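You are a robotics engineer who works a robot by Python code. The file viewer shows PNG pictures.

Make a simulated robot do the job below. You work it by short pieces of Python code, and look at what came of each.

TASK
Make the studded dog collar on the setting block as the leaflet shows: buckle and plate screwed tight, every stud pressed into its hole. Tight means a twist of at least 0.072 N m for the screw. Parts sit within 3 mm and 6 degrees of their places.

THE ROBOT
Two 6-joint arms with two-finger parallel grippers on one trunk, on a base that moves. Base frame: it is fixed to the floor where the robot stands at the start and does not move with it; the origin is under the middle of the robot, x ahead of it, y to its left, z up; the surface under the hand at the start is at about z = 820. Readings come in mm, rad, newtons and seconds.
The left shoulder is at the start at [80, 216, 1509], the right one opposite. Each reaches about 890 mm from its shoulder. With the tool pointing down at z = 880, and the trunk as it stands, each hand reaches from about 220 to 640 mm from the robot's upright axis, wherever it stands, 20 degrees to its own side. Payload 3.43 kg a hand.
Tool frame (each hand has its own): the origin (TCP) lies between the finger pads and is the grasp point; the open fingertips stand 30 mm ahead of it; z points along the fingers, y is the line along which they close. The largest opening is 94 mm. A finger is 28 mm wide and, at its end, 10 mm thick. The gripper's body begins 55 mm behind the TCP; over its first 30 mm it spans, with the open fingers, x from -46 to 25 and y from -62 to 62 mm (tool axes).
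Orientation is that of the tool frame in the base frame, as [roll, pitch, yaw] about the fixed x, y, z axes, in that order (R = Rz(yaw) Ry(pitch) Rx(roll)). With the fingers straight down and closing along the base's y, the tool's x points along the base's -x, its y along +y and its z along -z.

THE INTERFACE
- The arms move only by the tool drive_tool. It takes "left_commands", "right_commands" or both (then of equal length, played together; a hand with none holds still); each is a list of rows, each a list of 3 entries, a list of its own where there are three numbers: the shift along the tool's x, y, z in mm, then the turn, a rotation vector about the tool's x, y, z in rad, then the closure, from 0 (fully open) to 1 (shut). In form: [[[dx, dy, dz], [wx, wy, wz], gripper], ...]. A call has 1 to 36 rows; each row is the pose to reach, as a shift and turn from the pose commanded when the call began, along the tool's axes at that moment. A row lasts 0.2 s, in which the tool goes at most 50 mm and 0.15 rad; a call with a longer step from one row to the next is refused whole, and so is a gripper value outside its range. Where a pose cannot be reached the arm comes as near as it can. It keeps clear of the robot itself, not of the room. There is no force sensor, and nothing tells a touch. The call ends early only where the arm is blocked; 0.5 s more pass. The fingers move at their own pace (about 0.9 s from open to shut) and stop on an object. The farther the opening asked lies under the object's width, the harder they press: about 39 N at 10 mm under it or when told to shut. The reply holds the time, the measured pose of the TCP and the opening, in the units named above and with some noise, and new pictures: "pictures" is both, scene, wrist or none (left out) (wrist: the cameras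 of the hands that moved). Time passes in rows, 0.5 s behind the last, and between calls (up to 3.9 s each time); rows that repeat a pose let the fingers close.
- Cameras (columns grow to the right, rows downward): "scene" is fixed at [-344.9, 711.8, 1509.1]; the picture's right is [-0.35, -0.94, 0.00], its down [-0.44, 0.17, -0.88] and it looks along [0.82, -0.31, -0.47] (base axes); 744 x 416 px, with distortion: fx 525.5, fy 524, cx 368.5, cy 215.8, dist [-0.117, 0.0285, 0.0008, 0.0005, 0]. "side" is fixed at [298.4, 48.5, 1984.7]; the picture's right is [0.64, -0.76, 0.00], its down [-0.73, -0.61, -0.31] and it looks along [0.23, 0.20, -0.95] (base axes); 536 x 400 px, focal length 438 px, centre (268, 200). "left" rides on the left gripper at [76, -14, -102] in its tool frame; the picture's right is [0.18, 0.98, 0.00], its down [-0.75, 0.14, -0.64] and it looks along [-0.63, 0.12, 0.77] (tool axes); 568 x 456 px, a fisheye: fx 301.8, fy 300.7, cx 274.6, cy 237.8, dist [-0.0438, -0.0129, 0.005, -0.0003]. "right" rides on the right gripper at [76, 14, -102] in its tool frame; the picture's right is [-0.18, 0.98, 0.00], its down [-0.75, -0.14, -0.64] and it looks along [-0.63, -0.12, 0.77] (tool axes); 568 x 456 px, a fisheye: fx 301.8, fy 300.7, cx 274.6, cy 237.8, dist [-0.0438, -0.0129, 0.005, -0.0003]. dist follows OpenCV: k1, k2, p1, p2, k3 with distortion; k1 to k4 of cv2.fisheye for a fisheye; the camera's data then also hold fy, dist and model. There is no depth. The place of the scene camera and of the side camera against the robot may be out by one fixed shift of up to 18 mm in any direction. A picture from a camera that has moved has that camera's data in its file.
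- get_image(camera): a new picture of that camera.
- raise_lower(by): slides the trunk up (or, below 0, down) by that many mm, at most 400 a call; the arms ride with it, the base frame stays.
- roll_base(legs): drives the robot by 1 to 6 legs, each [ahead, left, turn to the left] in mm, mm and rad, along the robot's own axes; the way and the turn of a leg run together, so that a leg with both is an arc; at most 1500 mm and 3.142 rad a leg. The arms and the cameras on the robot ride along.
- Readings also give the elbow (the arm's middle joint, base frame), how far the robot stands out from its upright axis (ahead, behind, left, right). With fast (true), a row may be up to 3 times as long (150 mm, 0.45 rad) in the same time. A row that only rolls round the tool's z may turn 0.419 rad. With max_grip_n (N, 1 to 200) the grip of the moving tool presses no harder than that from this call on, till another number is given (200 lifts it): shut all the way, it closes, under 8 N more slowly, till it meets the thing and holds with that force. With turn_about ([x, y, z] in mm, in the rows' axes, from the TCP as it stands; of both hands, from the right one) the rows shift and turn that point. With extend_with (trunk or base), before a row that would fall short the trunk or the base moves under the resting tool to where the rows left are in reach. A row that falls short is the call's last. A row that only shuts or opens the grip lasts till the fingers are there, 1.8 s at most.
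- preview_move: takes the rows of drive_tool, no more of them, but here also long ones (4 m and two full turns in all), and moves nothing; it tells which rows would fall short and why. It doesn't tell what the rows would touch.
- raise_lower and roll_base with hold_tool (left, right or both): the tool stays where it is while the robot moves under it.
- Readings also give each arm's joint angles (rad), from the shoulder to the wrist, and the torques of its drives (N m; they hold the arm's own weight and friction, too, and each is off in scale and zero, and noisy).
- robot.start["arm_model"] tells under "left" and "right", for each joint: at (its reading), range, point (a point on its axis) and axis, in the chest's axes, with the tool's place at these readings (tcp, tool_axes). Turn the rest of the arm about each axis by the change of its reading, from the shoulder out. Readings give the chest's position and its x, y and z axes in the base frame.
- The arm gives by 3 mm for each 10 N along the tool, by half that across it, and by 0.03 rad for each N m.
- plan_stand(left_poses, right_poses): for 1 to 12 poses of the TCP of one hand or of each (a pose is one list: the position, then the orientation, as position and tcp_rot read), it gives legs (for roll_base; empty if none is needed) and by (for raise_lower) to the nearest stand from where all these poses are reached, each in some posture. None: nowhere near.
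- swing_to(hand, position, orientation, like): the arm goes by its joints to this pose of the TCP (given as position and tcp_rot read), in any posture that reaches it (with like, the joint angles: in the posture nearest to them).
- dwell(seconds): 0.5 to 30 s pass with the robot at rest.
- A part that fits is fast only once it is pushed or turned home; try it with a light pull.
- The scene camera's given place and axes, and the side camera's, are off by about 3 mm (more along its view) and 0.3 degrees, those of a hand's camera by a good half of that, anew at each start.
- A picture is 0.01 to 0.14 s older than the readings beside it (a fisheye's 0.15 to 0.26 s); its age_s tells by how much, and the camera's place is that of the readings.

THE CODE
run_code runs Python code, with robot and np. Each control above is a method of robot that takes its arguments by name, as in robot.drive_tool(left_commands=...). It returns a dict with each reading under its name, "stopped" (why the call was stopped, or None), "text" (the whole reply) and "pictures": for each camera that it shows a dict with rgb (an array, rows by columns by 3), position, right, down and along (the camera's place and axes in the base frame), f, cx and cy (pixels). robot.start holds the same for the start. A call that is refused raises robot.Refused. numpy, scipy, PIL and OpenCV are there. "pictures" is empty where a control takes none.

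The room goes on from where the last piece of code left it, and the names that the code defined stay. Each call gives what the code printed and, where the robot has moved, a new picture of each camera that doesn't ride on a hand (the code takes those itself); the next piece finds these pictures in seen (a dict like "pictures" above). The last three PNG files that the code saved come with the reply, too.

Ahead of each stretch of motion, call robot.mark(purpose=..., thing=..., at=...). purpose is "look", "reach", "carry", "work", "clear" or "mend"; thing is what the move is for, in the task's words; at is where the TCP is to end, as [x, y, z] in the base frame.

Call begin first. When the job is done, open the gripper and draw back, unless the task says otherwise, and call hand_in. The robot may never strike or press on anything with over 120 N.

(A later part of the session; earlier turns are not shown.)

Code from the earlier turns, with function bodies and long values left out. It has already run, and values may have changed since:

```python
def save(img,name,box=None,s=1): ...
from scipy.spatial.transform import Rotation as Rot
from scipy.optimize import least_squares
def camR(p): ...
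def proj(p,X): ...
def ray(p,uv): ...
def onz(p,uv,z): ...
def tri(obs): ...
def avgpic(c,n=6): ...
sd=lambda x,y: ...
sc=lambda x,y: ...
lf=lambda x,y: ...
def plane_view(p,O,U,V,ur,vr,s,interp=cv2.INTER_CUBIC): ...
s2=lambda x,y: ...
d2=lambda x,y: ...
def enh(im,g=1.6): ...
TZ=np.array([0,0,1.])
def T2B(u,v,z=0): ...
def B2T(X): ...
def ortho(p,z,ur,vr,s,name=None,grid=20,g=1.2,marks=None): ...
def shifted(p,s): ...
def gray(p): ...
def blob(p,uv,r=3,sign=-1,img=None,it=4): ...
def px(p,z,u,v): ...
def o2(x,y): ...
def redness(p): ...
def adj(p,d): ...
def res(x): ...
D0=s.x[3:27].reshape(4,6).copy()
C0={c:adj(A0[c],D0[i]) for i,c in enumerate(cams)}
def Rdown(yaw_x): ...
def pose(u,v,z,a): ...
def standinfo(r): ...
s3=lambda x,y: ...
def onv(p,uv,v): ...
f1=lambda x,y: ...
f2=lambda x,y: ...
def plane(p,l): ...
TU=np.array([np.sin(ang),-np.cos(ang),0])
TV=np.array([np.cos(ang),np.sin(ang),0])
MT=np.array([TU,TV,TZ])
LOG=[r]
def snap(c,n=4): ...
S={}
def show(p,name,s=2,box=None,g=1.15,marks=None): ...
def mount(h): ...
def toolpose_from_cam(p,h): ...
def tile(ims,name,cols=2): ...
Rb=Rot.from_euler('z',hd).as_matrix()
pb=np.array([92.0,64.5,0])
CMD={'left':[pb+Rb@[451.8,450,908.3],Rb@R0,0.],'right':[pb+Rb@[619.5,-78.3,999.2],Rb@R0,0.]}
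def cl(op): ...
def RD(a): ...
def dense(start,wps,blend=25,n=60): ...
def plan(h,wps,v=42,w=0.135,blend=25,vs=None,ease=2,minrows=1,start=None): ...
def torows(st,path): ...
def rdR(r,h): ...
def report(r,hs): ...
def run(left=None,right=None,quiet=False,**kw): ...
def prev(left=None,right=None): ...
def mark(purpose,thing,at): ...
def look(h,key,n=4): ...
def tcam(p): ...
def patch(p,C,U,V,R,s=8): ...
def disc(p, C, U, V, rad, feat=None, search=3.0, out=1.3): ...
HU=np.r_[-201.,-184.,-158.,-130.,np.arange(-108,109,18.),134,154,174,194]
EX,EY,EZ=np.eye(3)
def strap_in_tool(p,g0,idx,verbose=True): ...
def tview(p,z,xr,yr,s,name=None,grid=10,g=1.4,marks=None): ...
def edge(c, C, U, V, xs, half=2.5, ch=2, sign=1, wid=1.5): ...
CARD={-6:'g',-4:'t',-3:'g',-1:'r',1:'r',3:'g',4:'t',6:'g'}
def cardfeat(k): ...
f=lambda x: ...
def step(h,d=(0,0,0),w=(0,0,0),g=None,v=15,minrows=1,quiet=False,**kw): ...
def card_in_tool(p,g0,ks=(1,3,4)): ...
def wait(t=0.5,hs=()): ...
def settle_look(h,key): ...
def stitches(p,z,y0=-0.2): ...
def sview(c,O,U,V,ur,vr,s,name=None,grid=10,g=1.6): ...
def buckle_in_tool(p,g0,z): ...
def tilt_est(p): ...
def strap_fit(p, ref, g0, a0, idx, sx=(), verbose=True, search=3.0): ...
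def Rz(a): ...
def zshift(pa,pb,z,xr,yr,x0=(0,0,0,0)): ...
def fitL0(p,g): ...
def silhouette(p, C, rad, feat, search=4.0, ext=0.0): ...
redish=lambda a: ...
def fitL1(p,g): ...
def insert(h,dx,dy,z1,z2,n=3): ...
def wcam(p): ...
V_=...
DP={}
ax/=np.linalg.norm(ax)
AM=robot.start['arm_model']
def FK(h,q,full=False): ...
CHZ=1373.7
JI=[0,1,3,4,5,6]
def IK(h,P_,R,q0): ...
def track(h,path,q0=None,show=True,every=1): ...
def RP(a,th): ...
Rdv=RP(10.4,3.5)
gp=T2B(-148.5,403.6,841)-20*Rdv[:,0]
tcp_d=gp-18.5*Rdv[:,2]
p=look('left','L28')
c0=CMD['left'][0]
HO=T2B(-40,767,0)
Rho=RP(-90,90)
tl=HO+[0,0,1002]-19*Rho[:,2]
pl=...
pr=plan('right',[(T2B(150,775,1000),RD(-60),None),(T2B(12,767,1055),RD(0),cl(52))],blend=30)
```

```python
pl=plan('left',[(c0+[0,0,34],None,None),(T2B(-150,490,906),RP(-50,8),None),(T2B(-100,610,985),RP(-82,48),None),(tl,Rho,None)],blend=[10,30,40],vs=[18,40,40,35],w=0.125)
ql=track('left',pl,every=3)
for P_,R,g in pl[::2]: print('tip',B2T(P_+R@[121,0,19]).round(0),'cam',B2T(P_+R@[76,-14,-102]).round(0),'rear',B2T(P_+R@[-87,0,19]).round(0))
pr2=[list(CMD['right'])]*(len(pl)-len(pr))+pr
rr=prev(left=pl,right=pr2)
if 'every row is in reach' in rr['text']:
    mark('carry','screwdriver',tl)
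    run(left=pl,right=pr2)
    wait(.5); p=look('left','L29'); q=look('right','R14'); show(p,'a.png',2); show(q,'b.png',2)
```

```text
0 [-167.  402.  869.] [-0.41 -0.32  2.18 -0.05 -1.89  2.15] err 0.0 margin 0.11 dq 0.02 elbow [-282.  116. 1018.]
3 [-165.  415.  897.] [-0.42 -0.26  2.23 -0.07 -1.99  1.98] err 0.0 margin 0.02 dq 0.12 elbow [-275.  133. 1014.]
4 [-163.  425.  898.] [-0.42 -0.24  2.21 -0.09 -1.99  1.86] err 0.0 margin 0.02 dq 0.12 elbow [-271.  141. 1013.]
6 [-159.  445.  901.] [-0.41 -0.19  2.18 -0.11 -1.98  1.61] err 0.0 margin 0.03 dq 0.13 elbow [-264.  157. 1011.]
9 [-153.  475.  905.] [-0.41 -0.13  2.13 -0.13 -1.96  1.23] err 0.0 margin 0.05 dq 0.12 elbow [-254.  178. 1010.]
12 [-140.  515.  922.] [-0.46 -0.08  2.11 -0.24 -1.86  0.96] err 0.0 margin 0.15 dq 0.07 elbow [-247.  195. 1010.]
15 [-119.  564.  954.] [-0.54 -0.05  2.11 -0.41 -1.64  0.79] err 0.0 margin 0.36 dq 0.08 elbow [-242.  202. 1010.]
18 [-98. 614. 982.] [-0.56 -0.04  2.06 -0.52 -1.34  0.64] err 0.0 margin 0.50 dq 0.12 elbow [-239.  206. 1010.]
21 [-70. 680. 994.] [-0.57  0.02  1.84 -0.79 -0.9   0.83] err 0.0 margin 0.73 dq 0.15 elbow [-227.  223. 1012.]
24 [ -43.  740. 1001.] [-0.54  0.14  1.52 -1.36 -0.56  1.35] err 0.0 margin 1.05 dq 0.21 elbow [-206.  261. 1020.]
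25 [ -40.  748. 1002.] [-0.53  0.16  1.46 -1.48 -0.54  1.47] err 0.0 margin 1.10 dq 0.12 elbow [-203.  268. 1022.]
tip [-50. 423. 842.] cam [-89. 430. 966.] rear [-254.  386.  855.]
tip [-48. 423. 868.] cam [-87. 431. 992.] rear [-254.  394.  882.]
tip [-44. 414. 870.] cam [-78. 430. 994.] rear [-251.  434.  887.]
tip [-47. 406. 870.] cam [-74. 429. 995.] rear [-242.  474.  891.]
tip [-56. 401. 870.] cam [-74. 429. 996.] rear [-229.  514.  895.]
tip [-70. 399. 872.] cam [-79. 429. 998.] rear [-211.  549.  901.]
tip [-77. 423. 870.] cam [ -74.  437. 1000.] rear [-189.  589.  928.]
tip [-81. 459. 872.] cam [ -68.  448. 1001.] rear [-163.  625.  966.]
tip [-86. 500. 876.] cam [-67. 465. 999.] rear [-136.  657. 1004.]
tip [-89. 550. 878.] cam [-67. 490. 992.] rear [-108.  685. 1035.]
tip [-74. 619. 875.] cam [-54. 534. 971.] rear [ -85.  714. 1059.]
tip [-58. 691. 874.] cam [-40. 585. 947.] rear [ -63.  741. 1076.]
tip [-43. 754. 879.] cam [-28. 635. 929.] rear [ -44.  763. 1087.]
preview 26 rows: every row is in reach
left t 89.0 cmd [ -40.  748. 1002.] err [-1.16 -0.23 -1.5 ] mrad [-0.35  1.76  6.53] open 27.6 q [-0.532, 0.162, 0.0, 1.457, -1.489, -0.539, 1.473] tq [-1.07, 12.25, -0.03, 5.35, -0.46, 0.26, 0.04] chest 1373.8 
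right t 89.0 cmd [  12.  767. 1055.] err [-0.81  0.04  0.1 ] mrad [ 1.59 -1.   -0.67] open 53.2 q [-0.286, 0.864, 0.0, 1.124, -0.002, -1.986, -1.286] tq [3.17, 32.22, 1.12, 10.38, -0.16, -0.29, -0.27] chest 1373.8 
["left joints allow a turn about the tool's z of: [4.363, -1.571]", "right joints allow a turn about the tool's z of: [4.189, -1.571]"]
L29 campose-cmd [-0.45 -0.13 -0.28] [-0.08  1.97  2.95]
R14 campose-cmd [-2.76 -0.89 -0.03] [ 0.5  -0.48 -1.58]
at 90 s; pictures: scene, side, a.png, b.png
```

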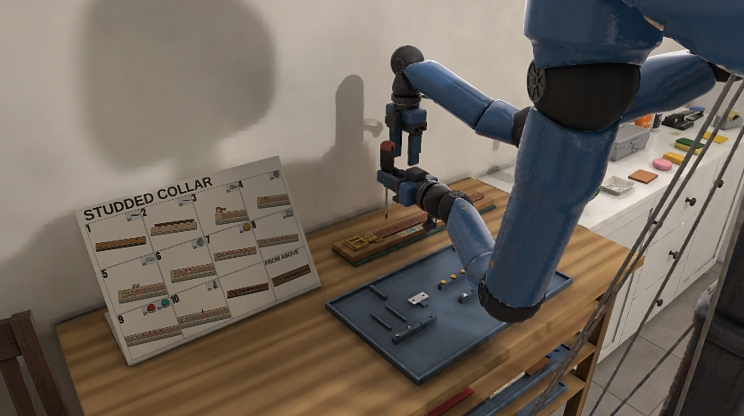

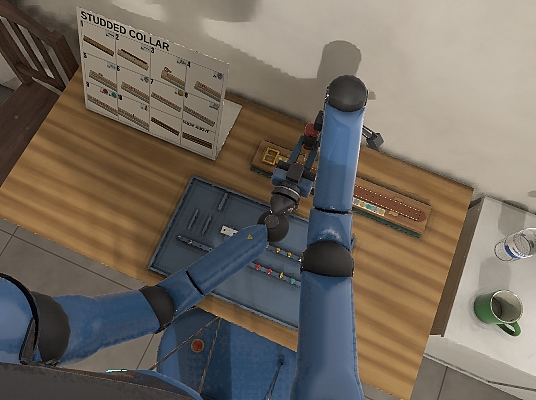

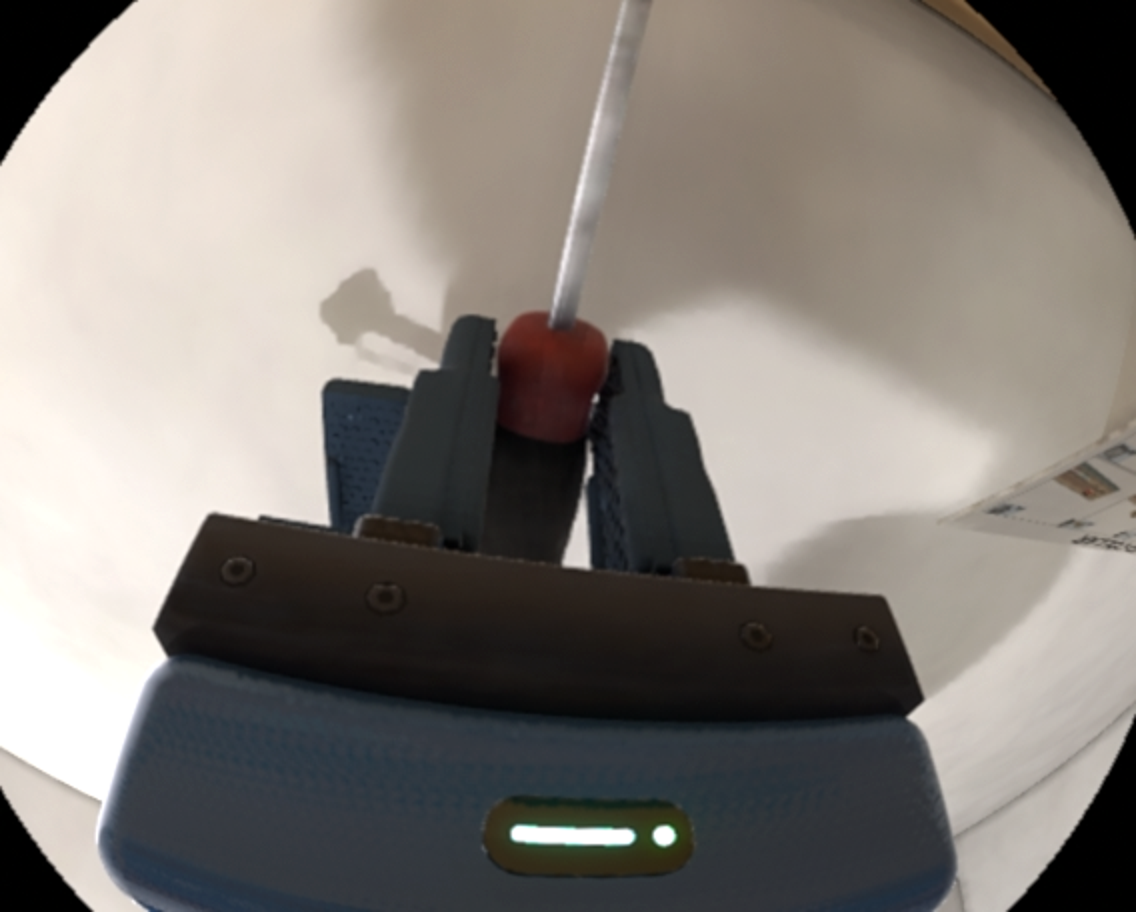

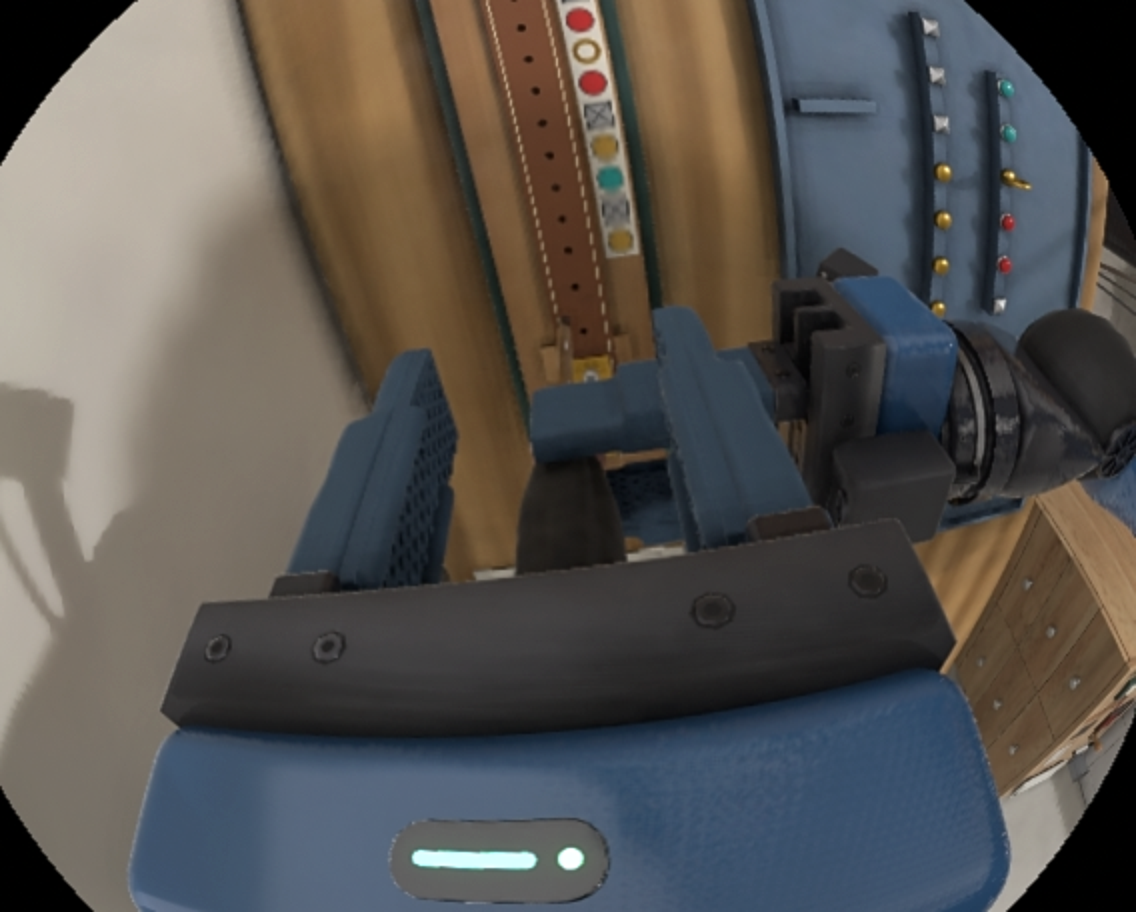

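```python
tile([sview(tcam(S['R14']),[-51,0,0],EY,-EZ,(-45,45),(-190,10),6,g=1.8),tview(S['L29'],21.5,(-70,95),(-70,30),6.5).rotate(-90,expand=True)],'a.png')
q=adj(snap('scene'),D0[0]); show(q,'b.png',9,(360,110,440,230),1.6,proj(q,[T2B(-40.5,767,z) for z in(1089,1002,881)]))
```

```text
at 90 s; pictures: a.png, b.png
```

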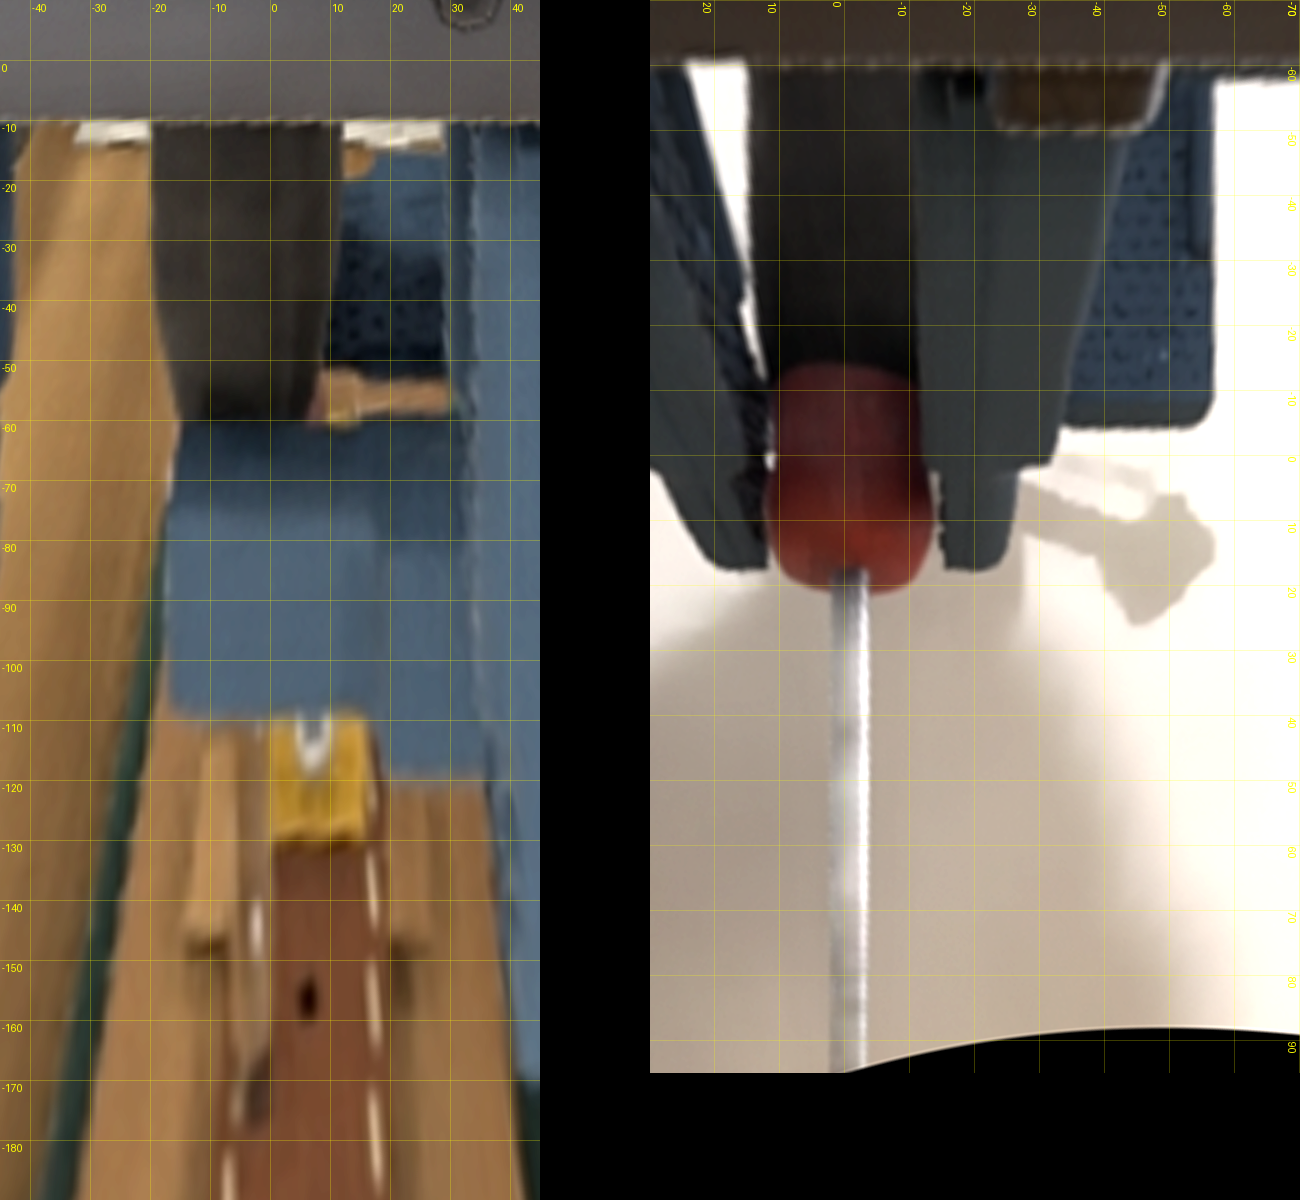

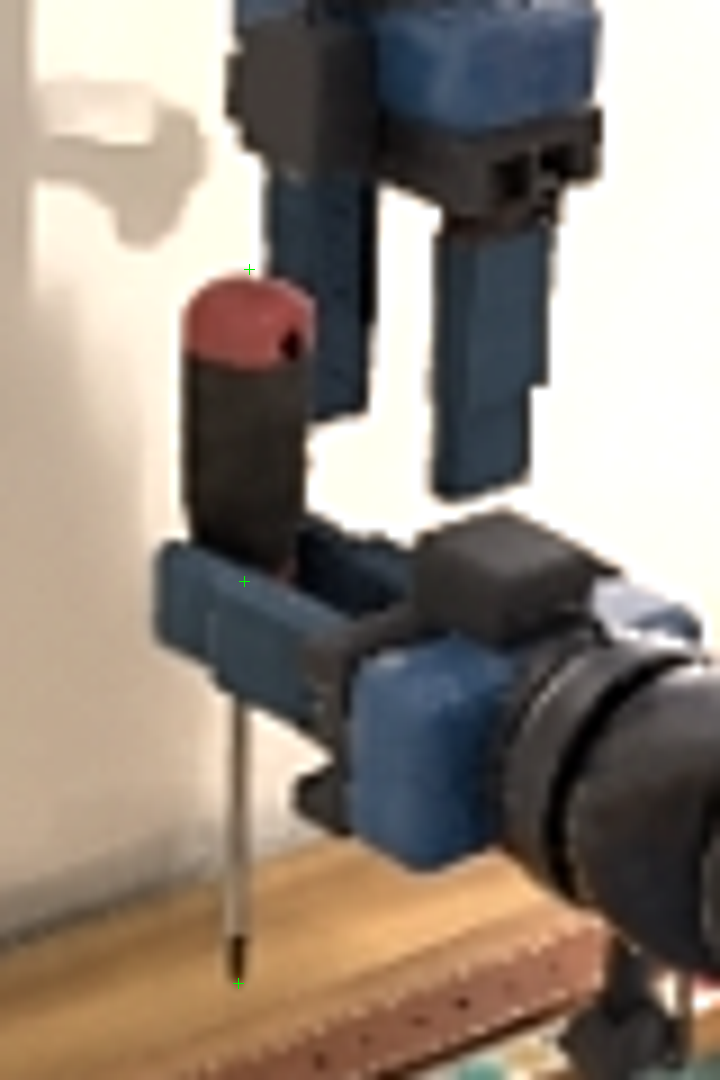

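```python
mark('reach','screwdriver',CMD['right'][0]+CMD['right'][1]@[-51.3,-3.9,3])
step('right',(-51.3,-3.9,3),(-0.008,-0.005,0),g=cl(44),v=18)
p=settle_look('right','R15'); q=look('left','L30')
tile([sview(tcam(p),[0,0,0],EY,-EZ,(-45,45),(-190,50),5,g=1.8),tview(q,21.5,(-70,95),(-40,40),7,g=2).rotate(-90,expand=True)],'a.png')
```

```text
right t 91.1 cmd [ -39.3  770.9 1052. ] err [-1.54 -1.2  -1.  ] mrad [-2.59 -0.    1.36] open 44.2 q [-0.361, 0.939, 0.0, 0.96, 0.007, -1.908, -1.208] tq [3.6, 33.36, 0.74, 9.22, -0.02, -0.11, -0.23] chest 1373.8 
["right joints allow a turn about the tool's z of: [4.189, -1.745]"]
R15 campose-cmd [-1.93 -0.71  0.39] [-1.44 -2.12  1.41]
L30 campose-cmd [-0.49 -0.23 -0.28] [-0.09  1.98  3.  ]
at 92 s; pictures: scene, side, a.png
```

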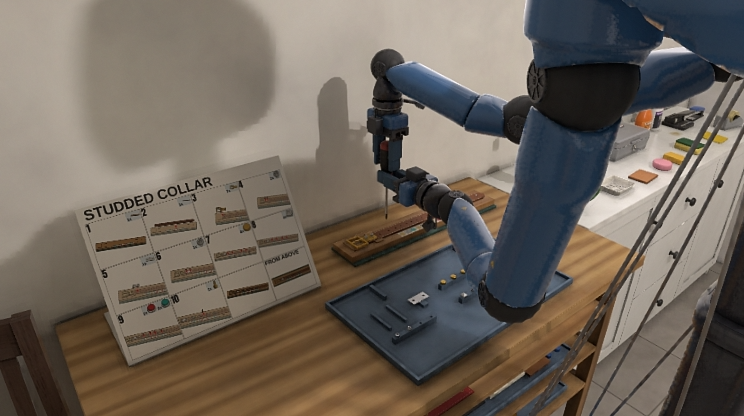

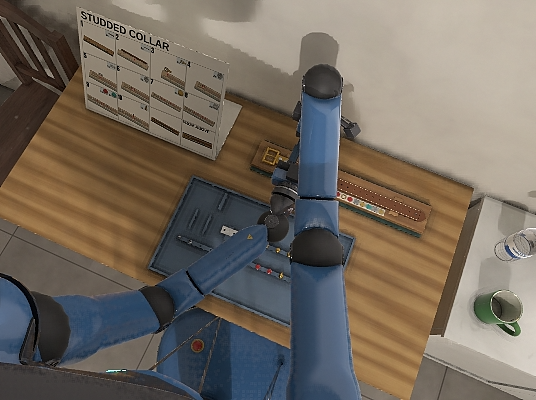

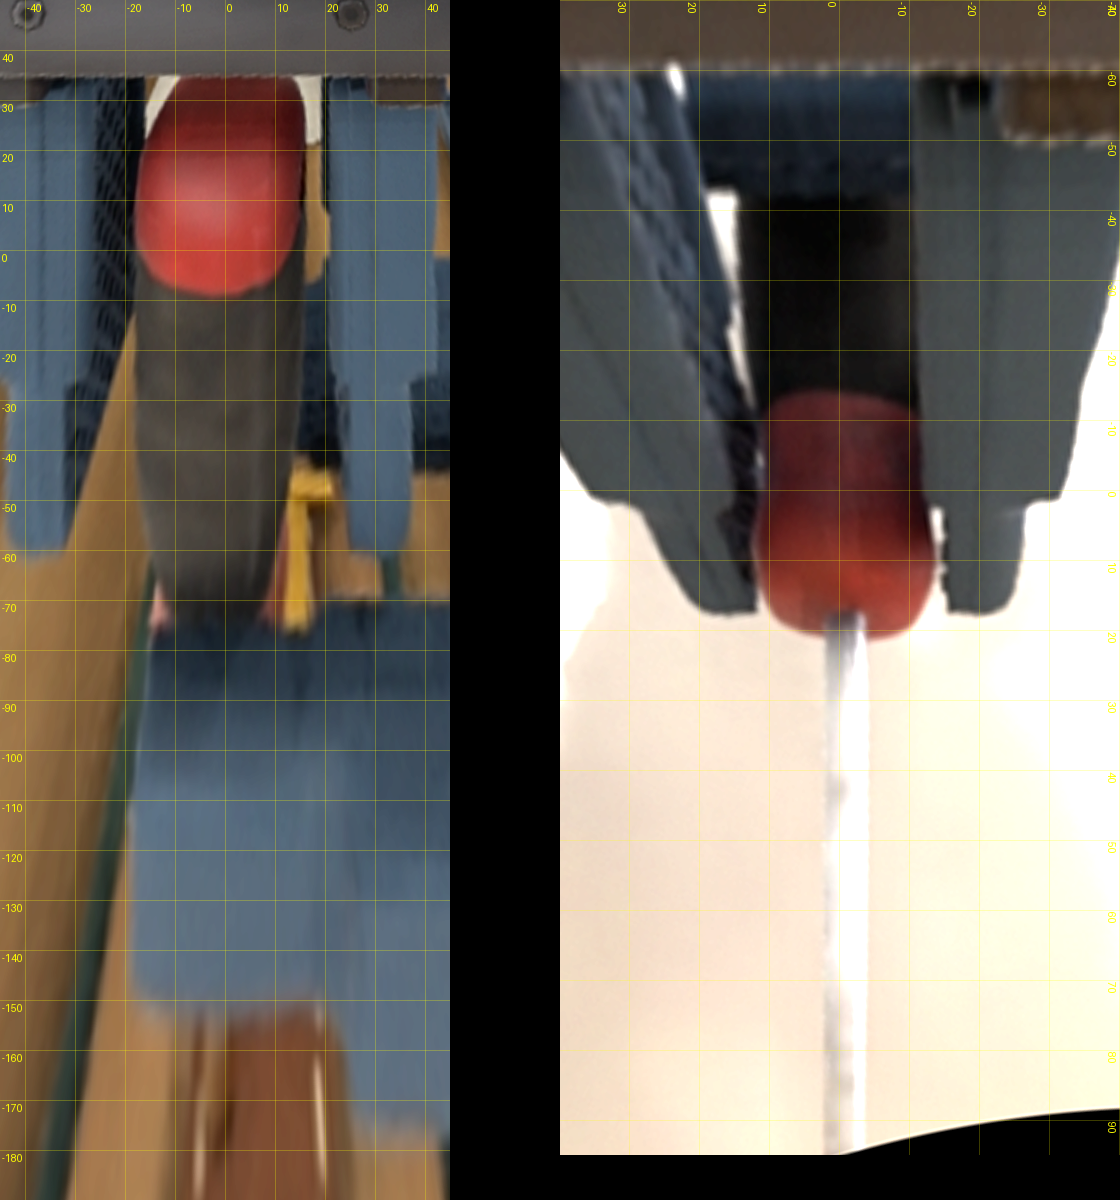

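```python
step('right',(0.7,-1.2,0),quiet=True)
run(right=[[CMD['right'][0],CMD['right'][1],1.0]],max_grip_n=200)
HO_R=[CMD['right'][0].copy(),CMD['right'][1].copy()]; HO_L=[CMD['left'][0].copy(),CMD['left'][1].copy()]
assert 26<LOG[-1]['right_opening']<36
Robs=RP(-90,62); tobs=T2B(-105,694,934)
mark('clear','screwdriver',tobs)
run(left=[[CMD['left'][0],CMD['left'][1],cl(50)]])
pl=plan('left',[(T2B(-40,700,1002),None,cl(55)),(tobs,Robs,cl(70))],blend=15,vs=[20,30])
track('left',pl,every=3); rr=prev(left=pl)
assert 'every row' in rr['text']
run(left=pl)
p=settle_look('left','L31'); q=look('right','R16'); show(p,'a.png',2.5); show(q,'b.png',2.5)
```

```text
["right joints allow a turn about the tool's z of: [4.189, -1.745]"]
right t 93.2 cmd [ -38.6   772.1  1051.99] err [-2.08 -0.46 -0.89] mrad [0.4  1.   9.34] open 30.1 q [-0.36, 0.939, 0.0, 0.96, 0.01, -1.904, -1.218] tq [4.3, 34.74, 1.08, 9.94, -0.33, 0.27, 0.01] chest 1373.8 
["right joints allow a turn about the tool's z of: [4.189, -1.745]"]
left t 94.0 cmd [ -40.  748. 1002.] err [-1.38 -0.27 -1.8 ] mrad [-2.9   5.02  2.53] open 50.2 q [-0.532, 0.162, 0.0, 1.461, -1.48, -0.539, 1.461] tq [-1.3, 12.12, 0.27, 5.18, -0.39, 0.15, 0.15] chest 1373.8 
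["left joints allow a turn about the tool's z of: [4.363, -1.571]"]
0 [ -40.  740. 1002.] [-0.54  0.14  1.49 -1.47 -0.55  1.46] err 0.0 margin 1.08 dq 0.03 elbow [-205.  262. 1020.]
3 [-53. 699. 988.] [-0.57  0.03  1.65 -1.24 -0.6   1.24] err 0.0 margin 0.92 dq 0.22 elbow [-226.  226. 1013.]
6 [-99. 695. 940.] [-0.44  0.    1.74 -0.6  -0.75  0.67] err 0.0 margin 0.83 dq 0.14 elbow [-235.  221. 1012.]
7 [-105.  694.  934.] [-0.42  0.    1.74 -0.54 -0.78  0.61] err 0.0 margin 0.82 dq 0.06 elbow [-235.  222. 1012.]
preview 8 rows: every row is in reach
left t 96.5 cmd [-105.  694.  934.] err [-0.01  0.67 -2.9 ] mrad [-6.1  -1.7  -2.04] open 72.6 q [-0.414, 0.003, 0.0, 1.742, -0.527, -0.777, 0.599] tq [-0.61, 9.25, 0.11, 5.17, -0.09, 1.13, 0.05] chest 1373.8 
["left joints allow a turn about the tool's z of: [3.491, -2.269]"]
L31 campose-cmd [-0.78 -0.67 -0.36] [-3.49 -2.69 -0.45]
R16 campose-cmd [-1.24 -0.8  -0.29] [-0.66  5.62 -0.03]
at 97 s; pictures: scene, side, a.png, b.png
```

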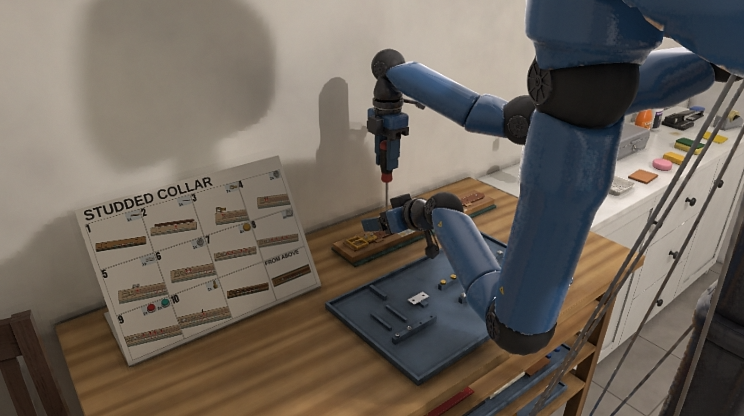

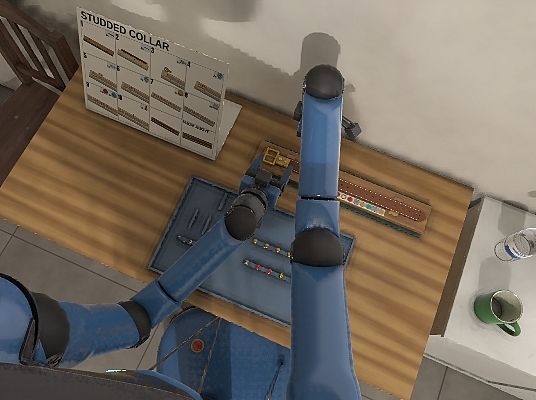

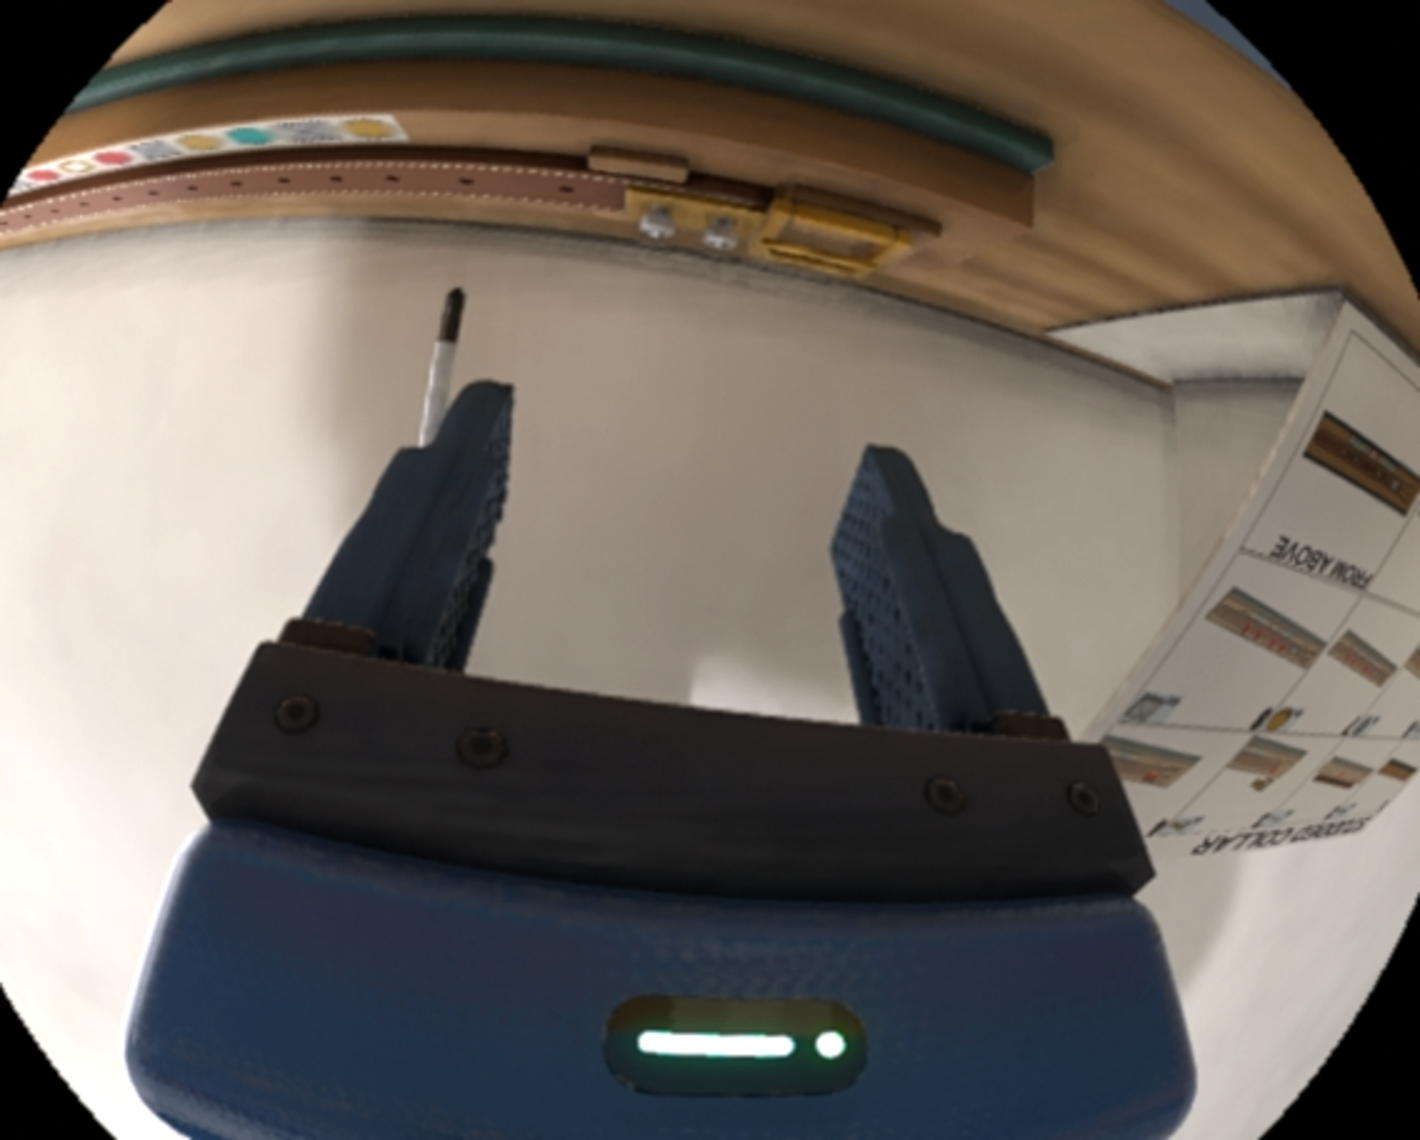

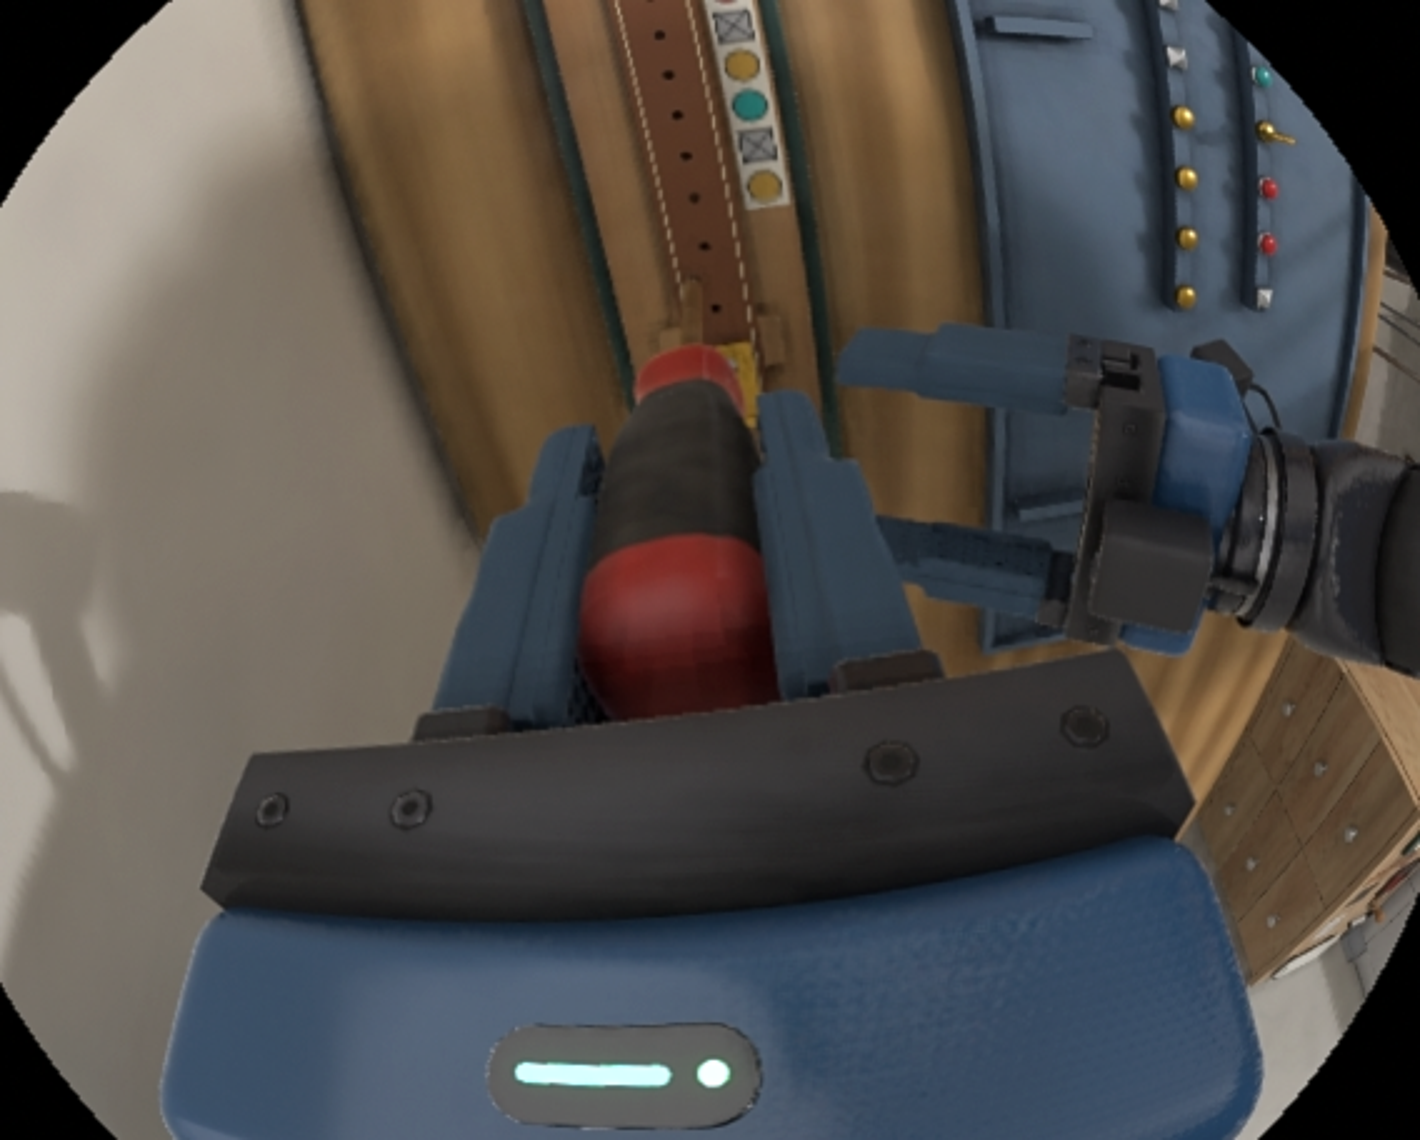

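```python
SO=np.array([91.2,762.0,850.0])
def HOLE(i,dz=0): return T2B(SO[0]+HU[i],SO[1],SO[2]+dz)
def CARDP(k): return T2B(91.8+18*k,733.5,846.3)
def pose_fit(p,holes,cards=(),sx=((),()),verbose=True,sig=(1.5,.004),start=None):
    c0=wcam(p) if start is None else dict(start,rgb=p['rgb']); x=np.zeros(6)
    for it in range(2):
        c=adj(c0,x); pts=[];so=[]
        for i in holes:
            C=disc(c,HOLE(i),TU,TV,2.1,search=4 if it==0 else 1.5,out=2)
            if C is not None and(it==0 or np.linalg.norm(C-HOLE(i))<1.5): pts.append((HOLE(i),proj(c,C),.2))
        for k in cards:
            C=disc(c,CARDP(k),TU,TV,7,cardfeat(CARD[k]),search=4 if it==0 else 1.5,out=1.5)
            if C is not None and(it==0 or np.linalg.norm(C-CARDP(k))<1.5): pts.append((CARDP(k),proj(c,C),.25))
        for y,xs in zip((-13.02,13.02),sx):
            if len(xs)==0: continue
            e=edge(c,T2B(0,SO[1]+y,850),TU,TV,xs,half=4 if it==0 else 2.5,ch=1,sign=0,wid=3)
            so+=[(y,a,proj(c,T2B(a,SO[1]+y+b,850))) for a,b,w in e if w>6]
        def f(x):
            c=adj(c0,x); r=list(np.ravel([(proj(c,X)-uv)/s for X,uv,s in pts]))
            for y,a,uv in so:
                A=proj(c,T2B(a-1,SO[1]+y,850));B=proj(c,T2B(a+1,SO[1]+y,850)); t=(B-A)/np.linalg.norm(B-A); r.append((t[0]*(uv-A)[1]-t[1]*(uv-A)[0])/.3)
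            return np.r_[r,x[:3]/sig[0],x[3:]/sig[1]]
        s=least_squares(f,x,loss='soft_l1',x_scale=[1,1,1,.003,.003,.003]); x=s.x
    if verbose: print('posefit',p['cam'],MT@x[:3],MT@x[3:]*1000,len(pts),len(so),'rms %.2f'%np.sqrt(np.mean(s.fun**2)))
    return adj(c0,x)
cl_=pose_fit(S['L31'],[2,3,4,5,6,7,8],[-6,-4,-3],(np.arange(-70,50,8.),np.arange(-70,50,8.)))
cr_=pose_fit(S['R16'],[2,3,4,5,6,7,8],[-6,-4,-3],(np.arange(-70,50,8.),np.arange(-40,50,8.)))
def front(c,ur,zr,s,name=None,v=762,grid=5,g=1.5): return sview(c,T2B(0,v,0),TU,TZ,ur,zr,s,name,grid,g)
tile([front(cl_,(-125,-25),(840,900),12,v=769),sview(tcam(S['R16']),[0,0,175],EX,-EY,(-30,30),(-30,30),12,grid=5,g=2)],'a.png')
front(cl_,(-130,-75),(842,872),26,'b.png')
```

```text
posefit left [-0.74  1.73  1.87] [-6.89 -1.53  0.28] 7 16 rms 1.21
posefit right [-1.21  0.24  0.42] [0.38 1.89 0.66] 10 27 rms 0.98
at 97 s; pictures: b.png
```

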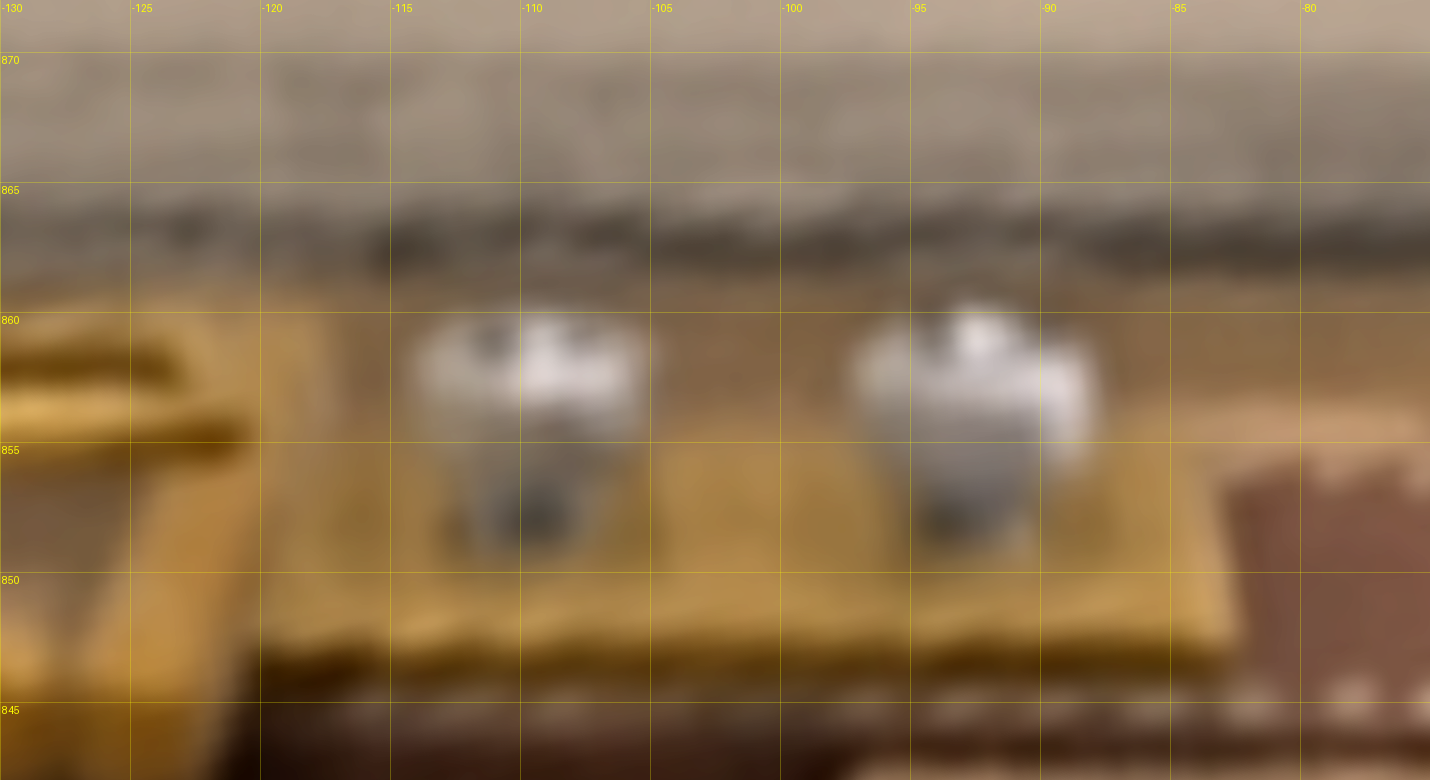

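```python
tile([front(cl_,(-60,-20),(865,905),18,v=771),sview(tcam(S['R16']),[0,0,175],EX,-EY,(-25,15),(-20,20),18,grid=5,g=2.2)],'d.png')
```

```text
at 97 s; pictures: d.png
```

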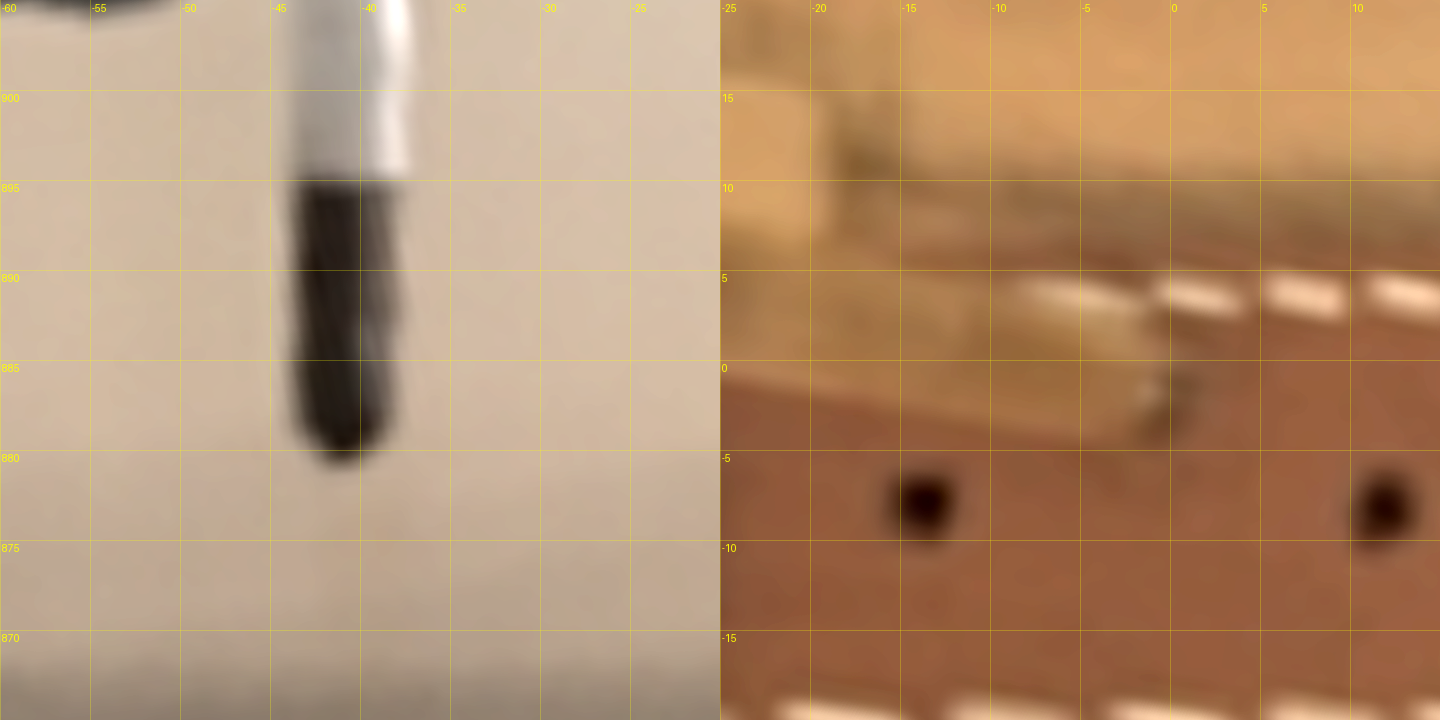

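```python
t_,R_=toolpose_from_cam(cr_,'right')
X,e=tri([(cl_,proj(cl_,T2B(-41.0,771,879.2))),(cr_,proj(tcam(S['R16']),[-0.3,1.7,172.8]))]); print(B2T(X),e,R_.T@(X-t_),B2T(t_))
TIP=np.array([-0.2,1.9,172.8])
def dpose(tipB,a,tip=None):
    tip=TIP if tip is None else tip
    ax=tip/np.linalg.norm(tip); w=np.cross(EZ,ax); D=Rot.from_rotvec(w).as_matrix()
    R=RD(a)@D.T; return tipB-R@tip,R
mark('carry','screwdriver',dpose(HOLE(0,13),104)[0])
pr=plan('right',[dpose(HOLE(0,24)+25*TU,70),dpose(HOLE(0,13),104)],blend=15,vs=[30,15],w=0.14)
track('right',pr,every=4); rr=prev(right=pr); assert 'every row' in rr['text']
run(right=pr)
def both(key,n=4):
    wait(.5); p=snap('left',n); p['cmd']=CMD['left'][:2]; p['read']=LOG[-1]; S['L'+key]=p
    q=snap('right',n); q['cmd']=CMD['right'][:2]; q['read']=LOG[-1]; S['R'+key]=q; return p,q
p,q=both('d0')
def obs(p): return dict(cl_,rgb=p['rgb'])
tile([front(obs(p),(-130,-85),(845,885),18),sview(tcam(q),[0,0,177],EX,-EY,(-25,20),(-20,20),18,grid=5,g=2.0)],'a.png'); show(q,'b.png',2)
```

```text
[-42.81 767.87 880.1 ] [array([1.3 , 0.58]), array([ 0.12, -1.05])] [  0.89   2.03 172.19] [ -41.55  771.33 1052.27]
0 [ -41.  772. 1052.] [-0.36  0.94  0.95  0.01 -1.9  -1.26] err 0.0 margin 0.11 dq 0.05 elbow [  70.  480. 1190.]
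4 [ -60.  767. 1050.] [-0.39  0.95  0.94  0.01 -1.88 -1.75] err 0.0 margin 0.13 dq 0.13 elbow [  60.  478. 1192.]
8 [ -81.  763. 1047.] [-0.43  0.96  0.9   0.01 -1.86 -2.27] err 0.0 margin 0.15 dq 0.13 elbow [  50.  475. 1196.]
12 [-104.  762. 1039.] [-0.46  0.99  0.81  0.01 -1.8  -2.78] err 0.0 margin 0.21 dq 0.13 elbow [  38.  477. 1207.]
14 [-110.  762. 1036.] [-0.47  1.01  0.77  0.01 -1.77 -2.92] err 0.0 margin 0.08 dq 0.05 elbow [  35.  478. 1212.]
preview 15 rows: every row is in reach
right t 100.3 cmd [-109.8   762.   1035.81] err [-0.47  0.03  0.29] mrad [-0.06  3.69  2.2 ] open 30.0 q [-0.466, 1.004, 0.0, 0.778, 0.014, -1.777, -2.918] tq [3.67, 33.81, 0.39, 10.67, -0.06, -0.07, -0.2] chest 1373.8 
["right joints allow a turn about the tool's z of: [5.934, 0.0]"]
at 101 s; pictures: scene, side, a.png, b.png
```

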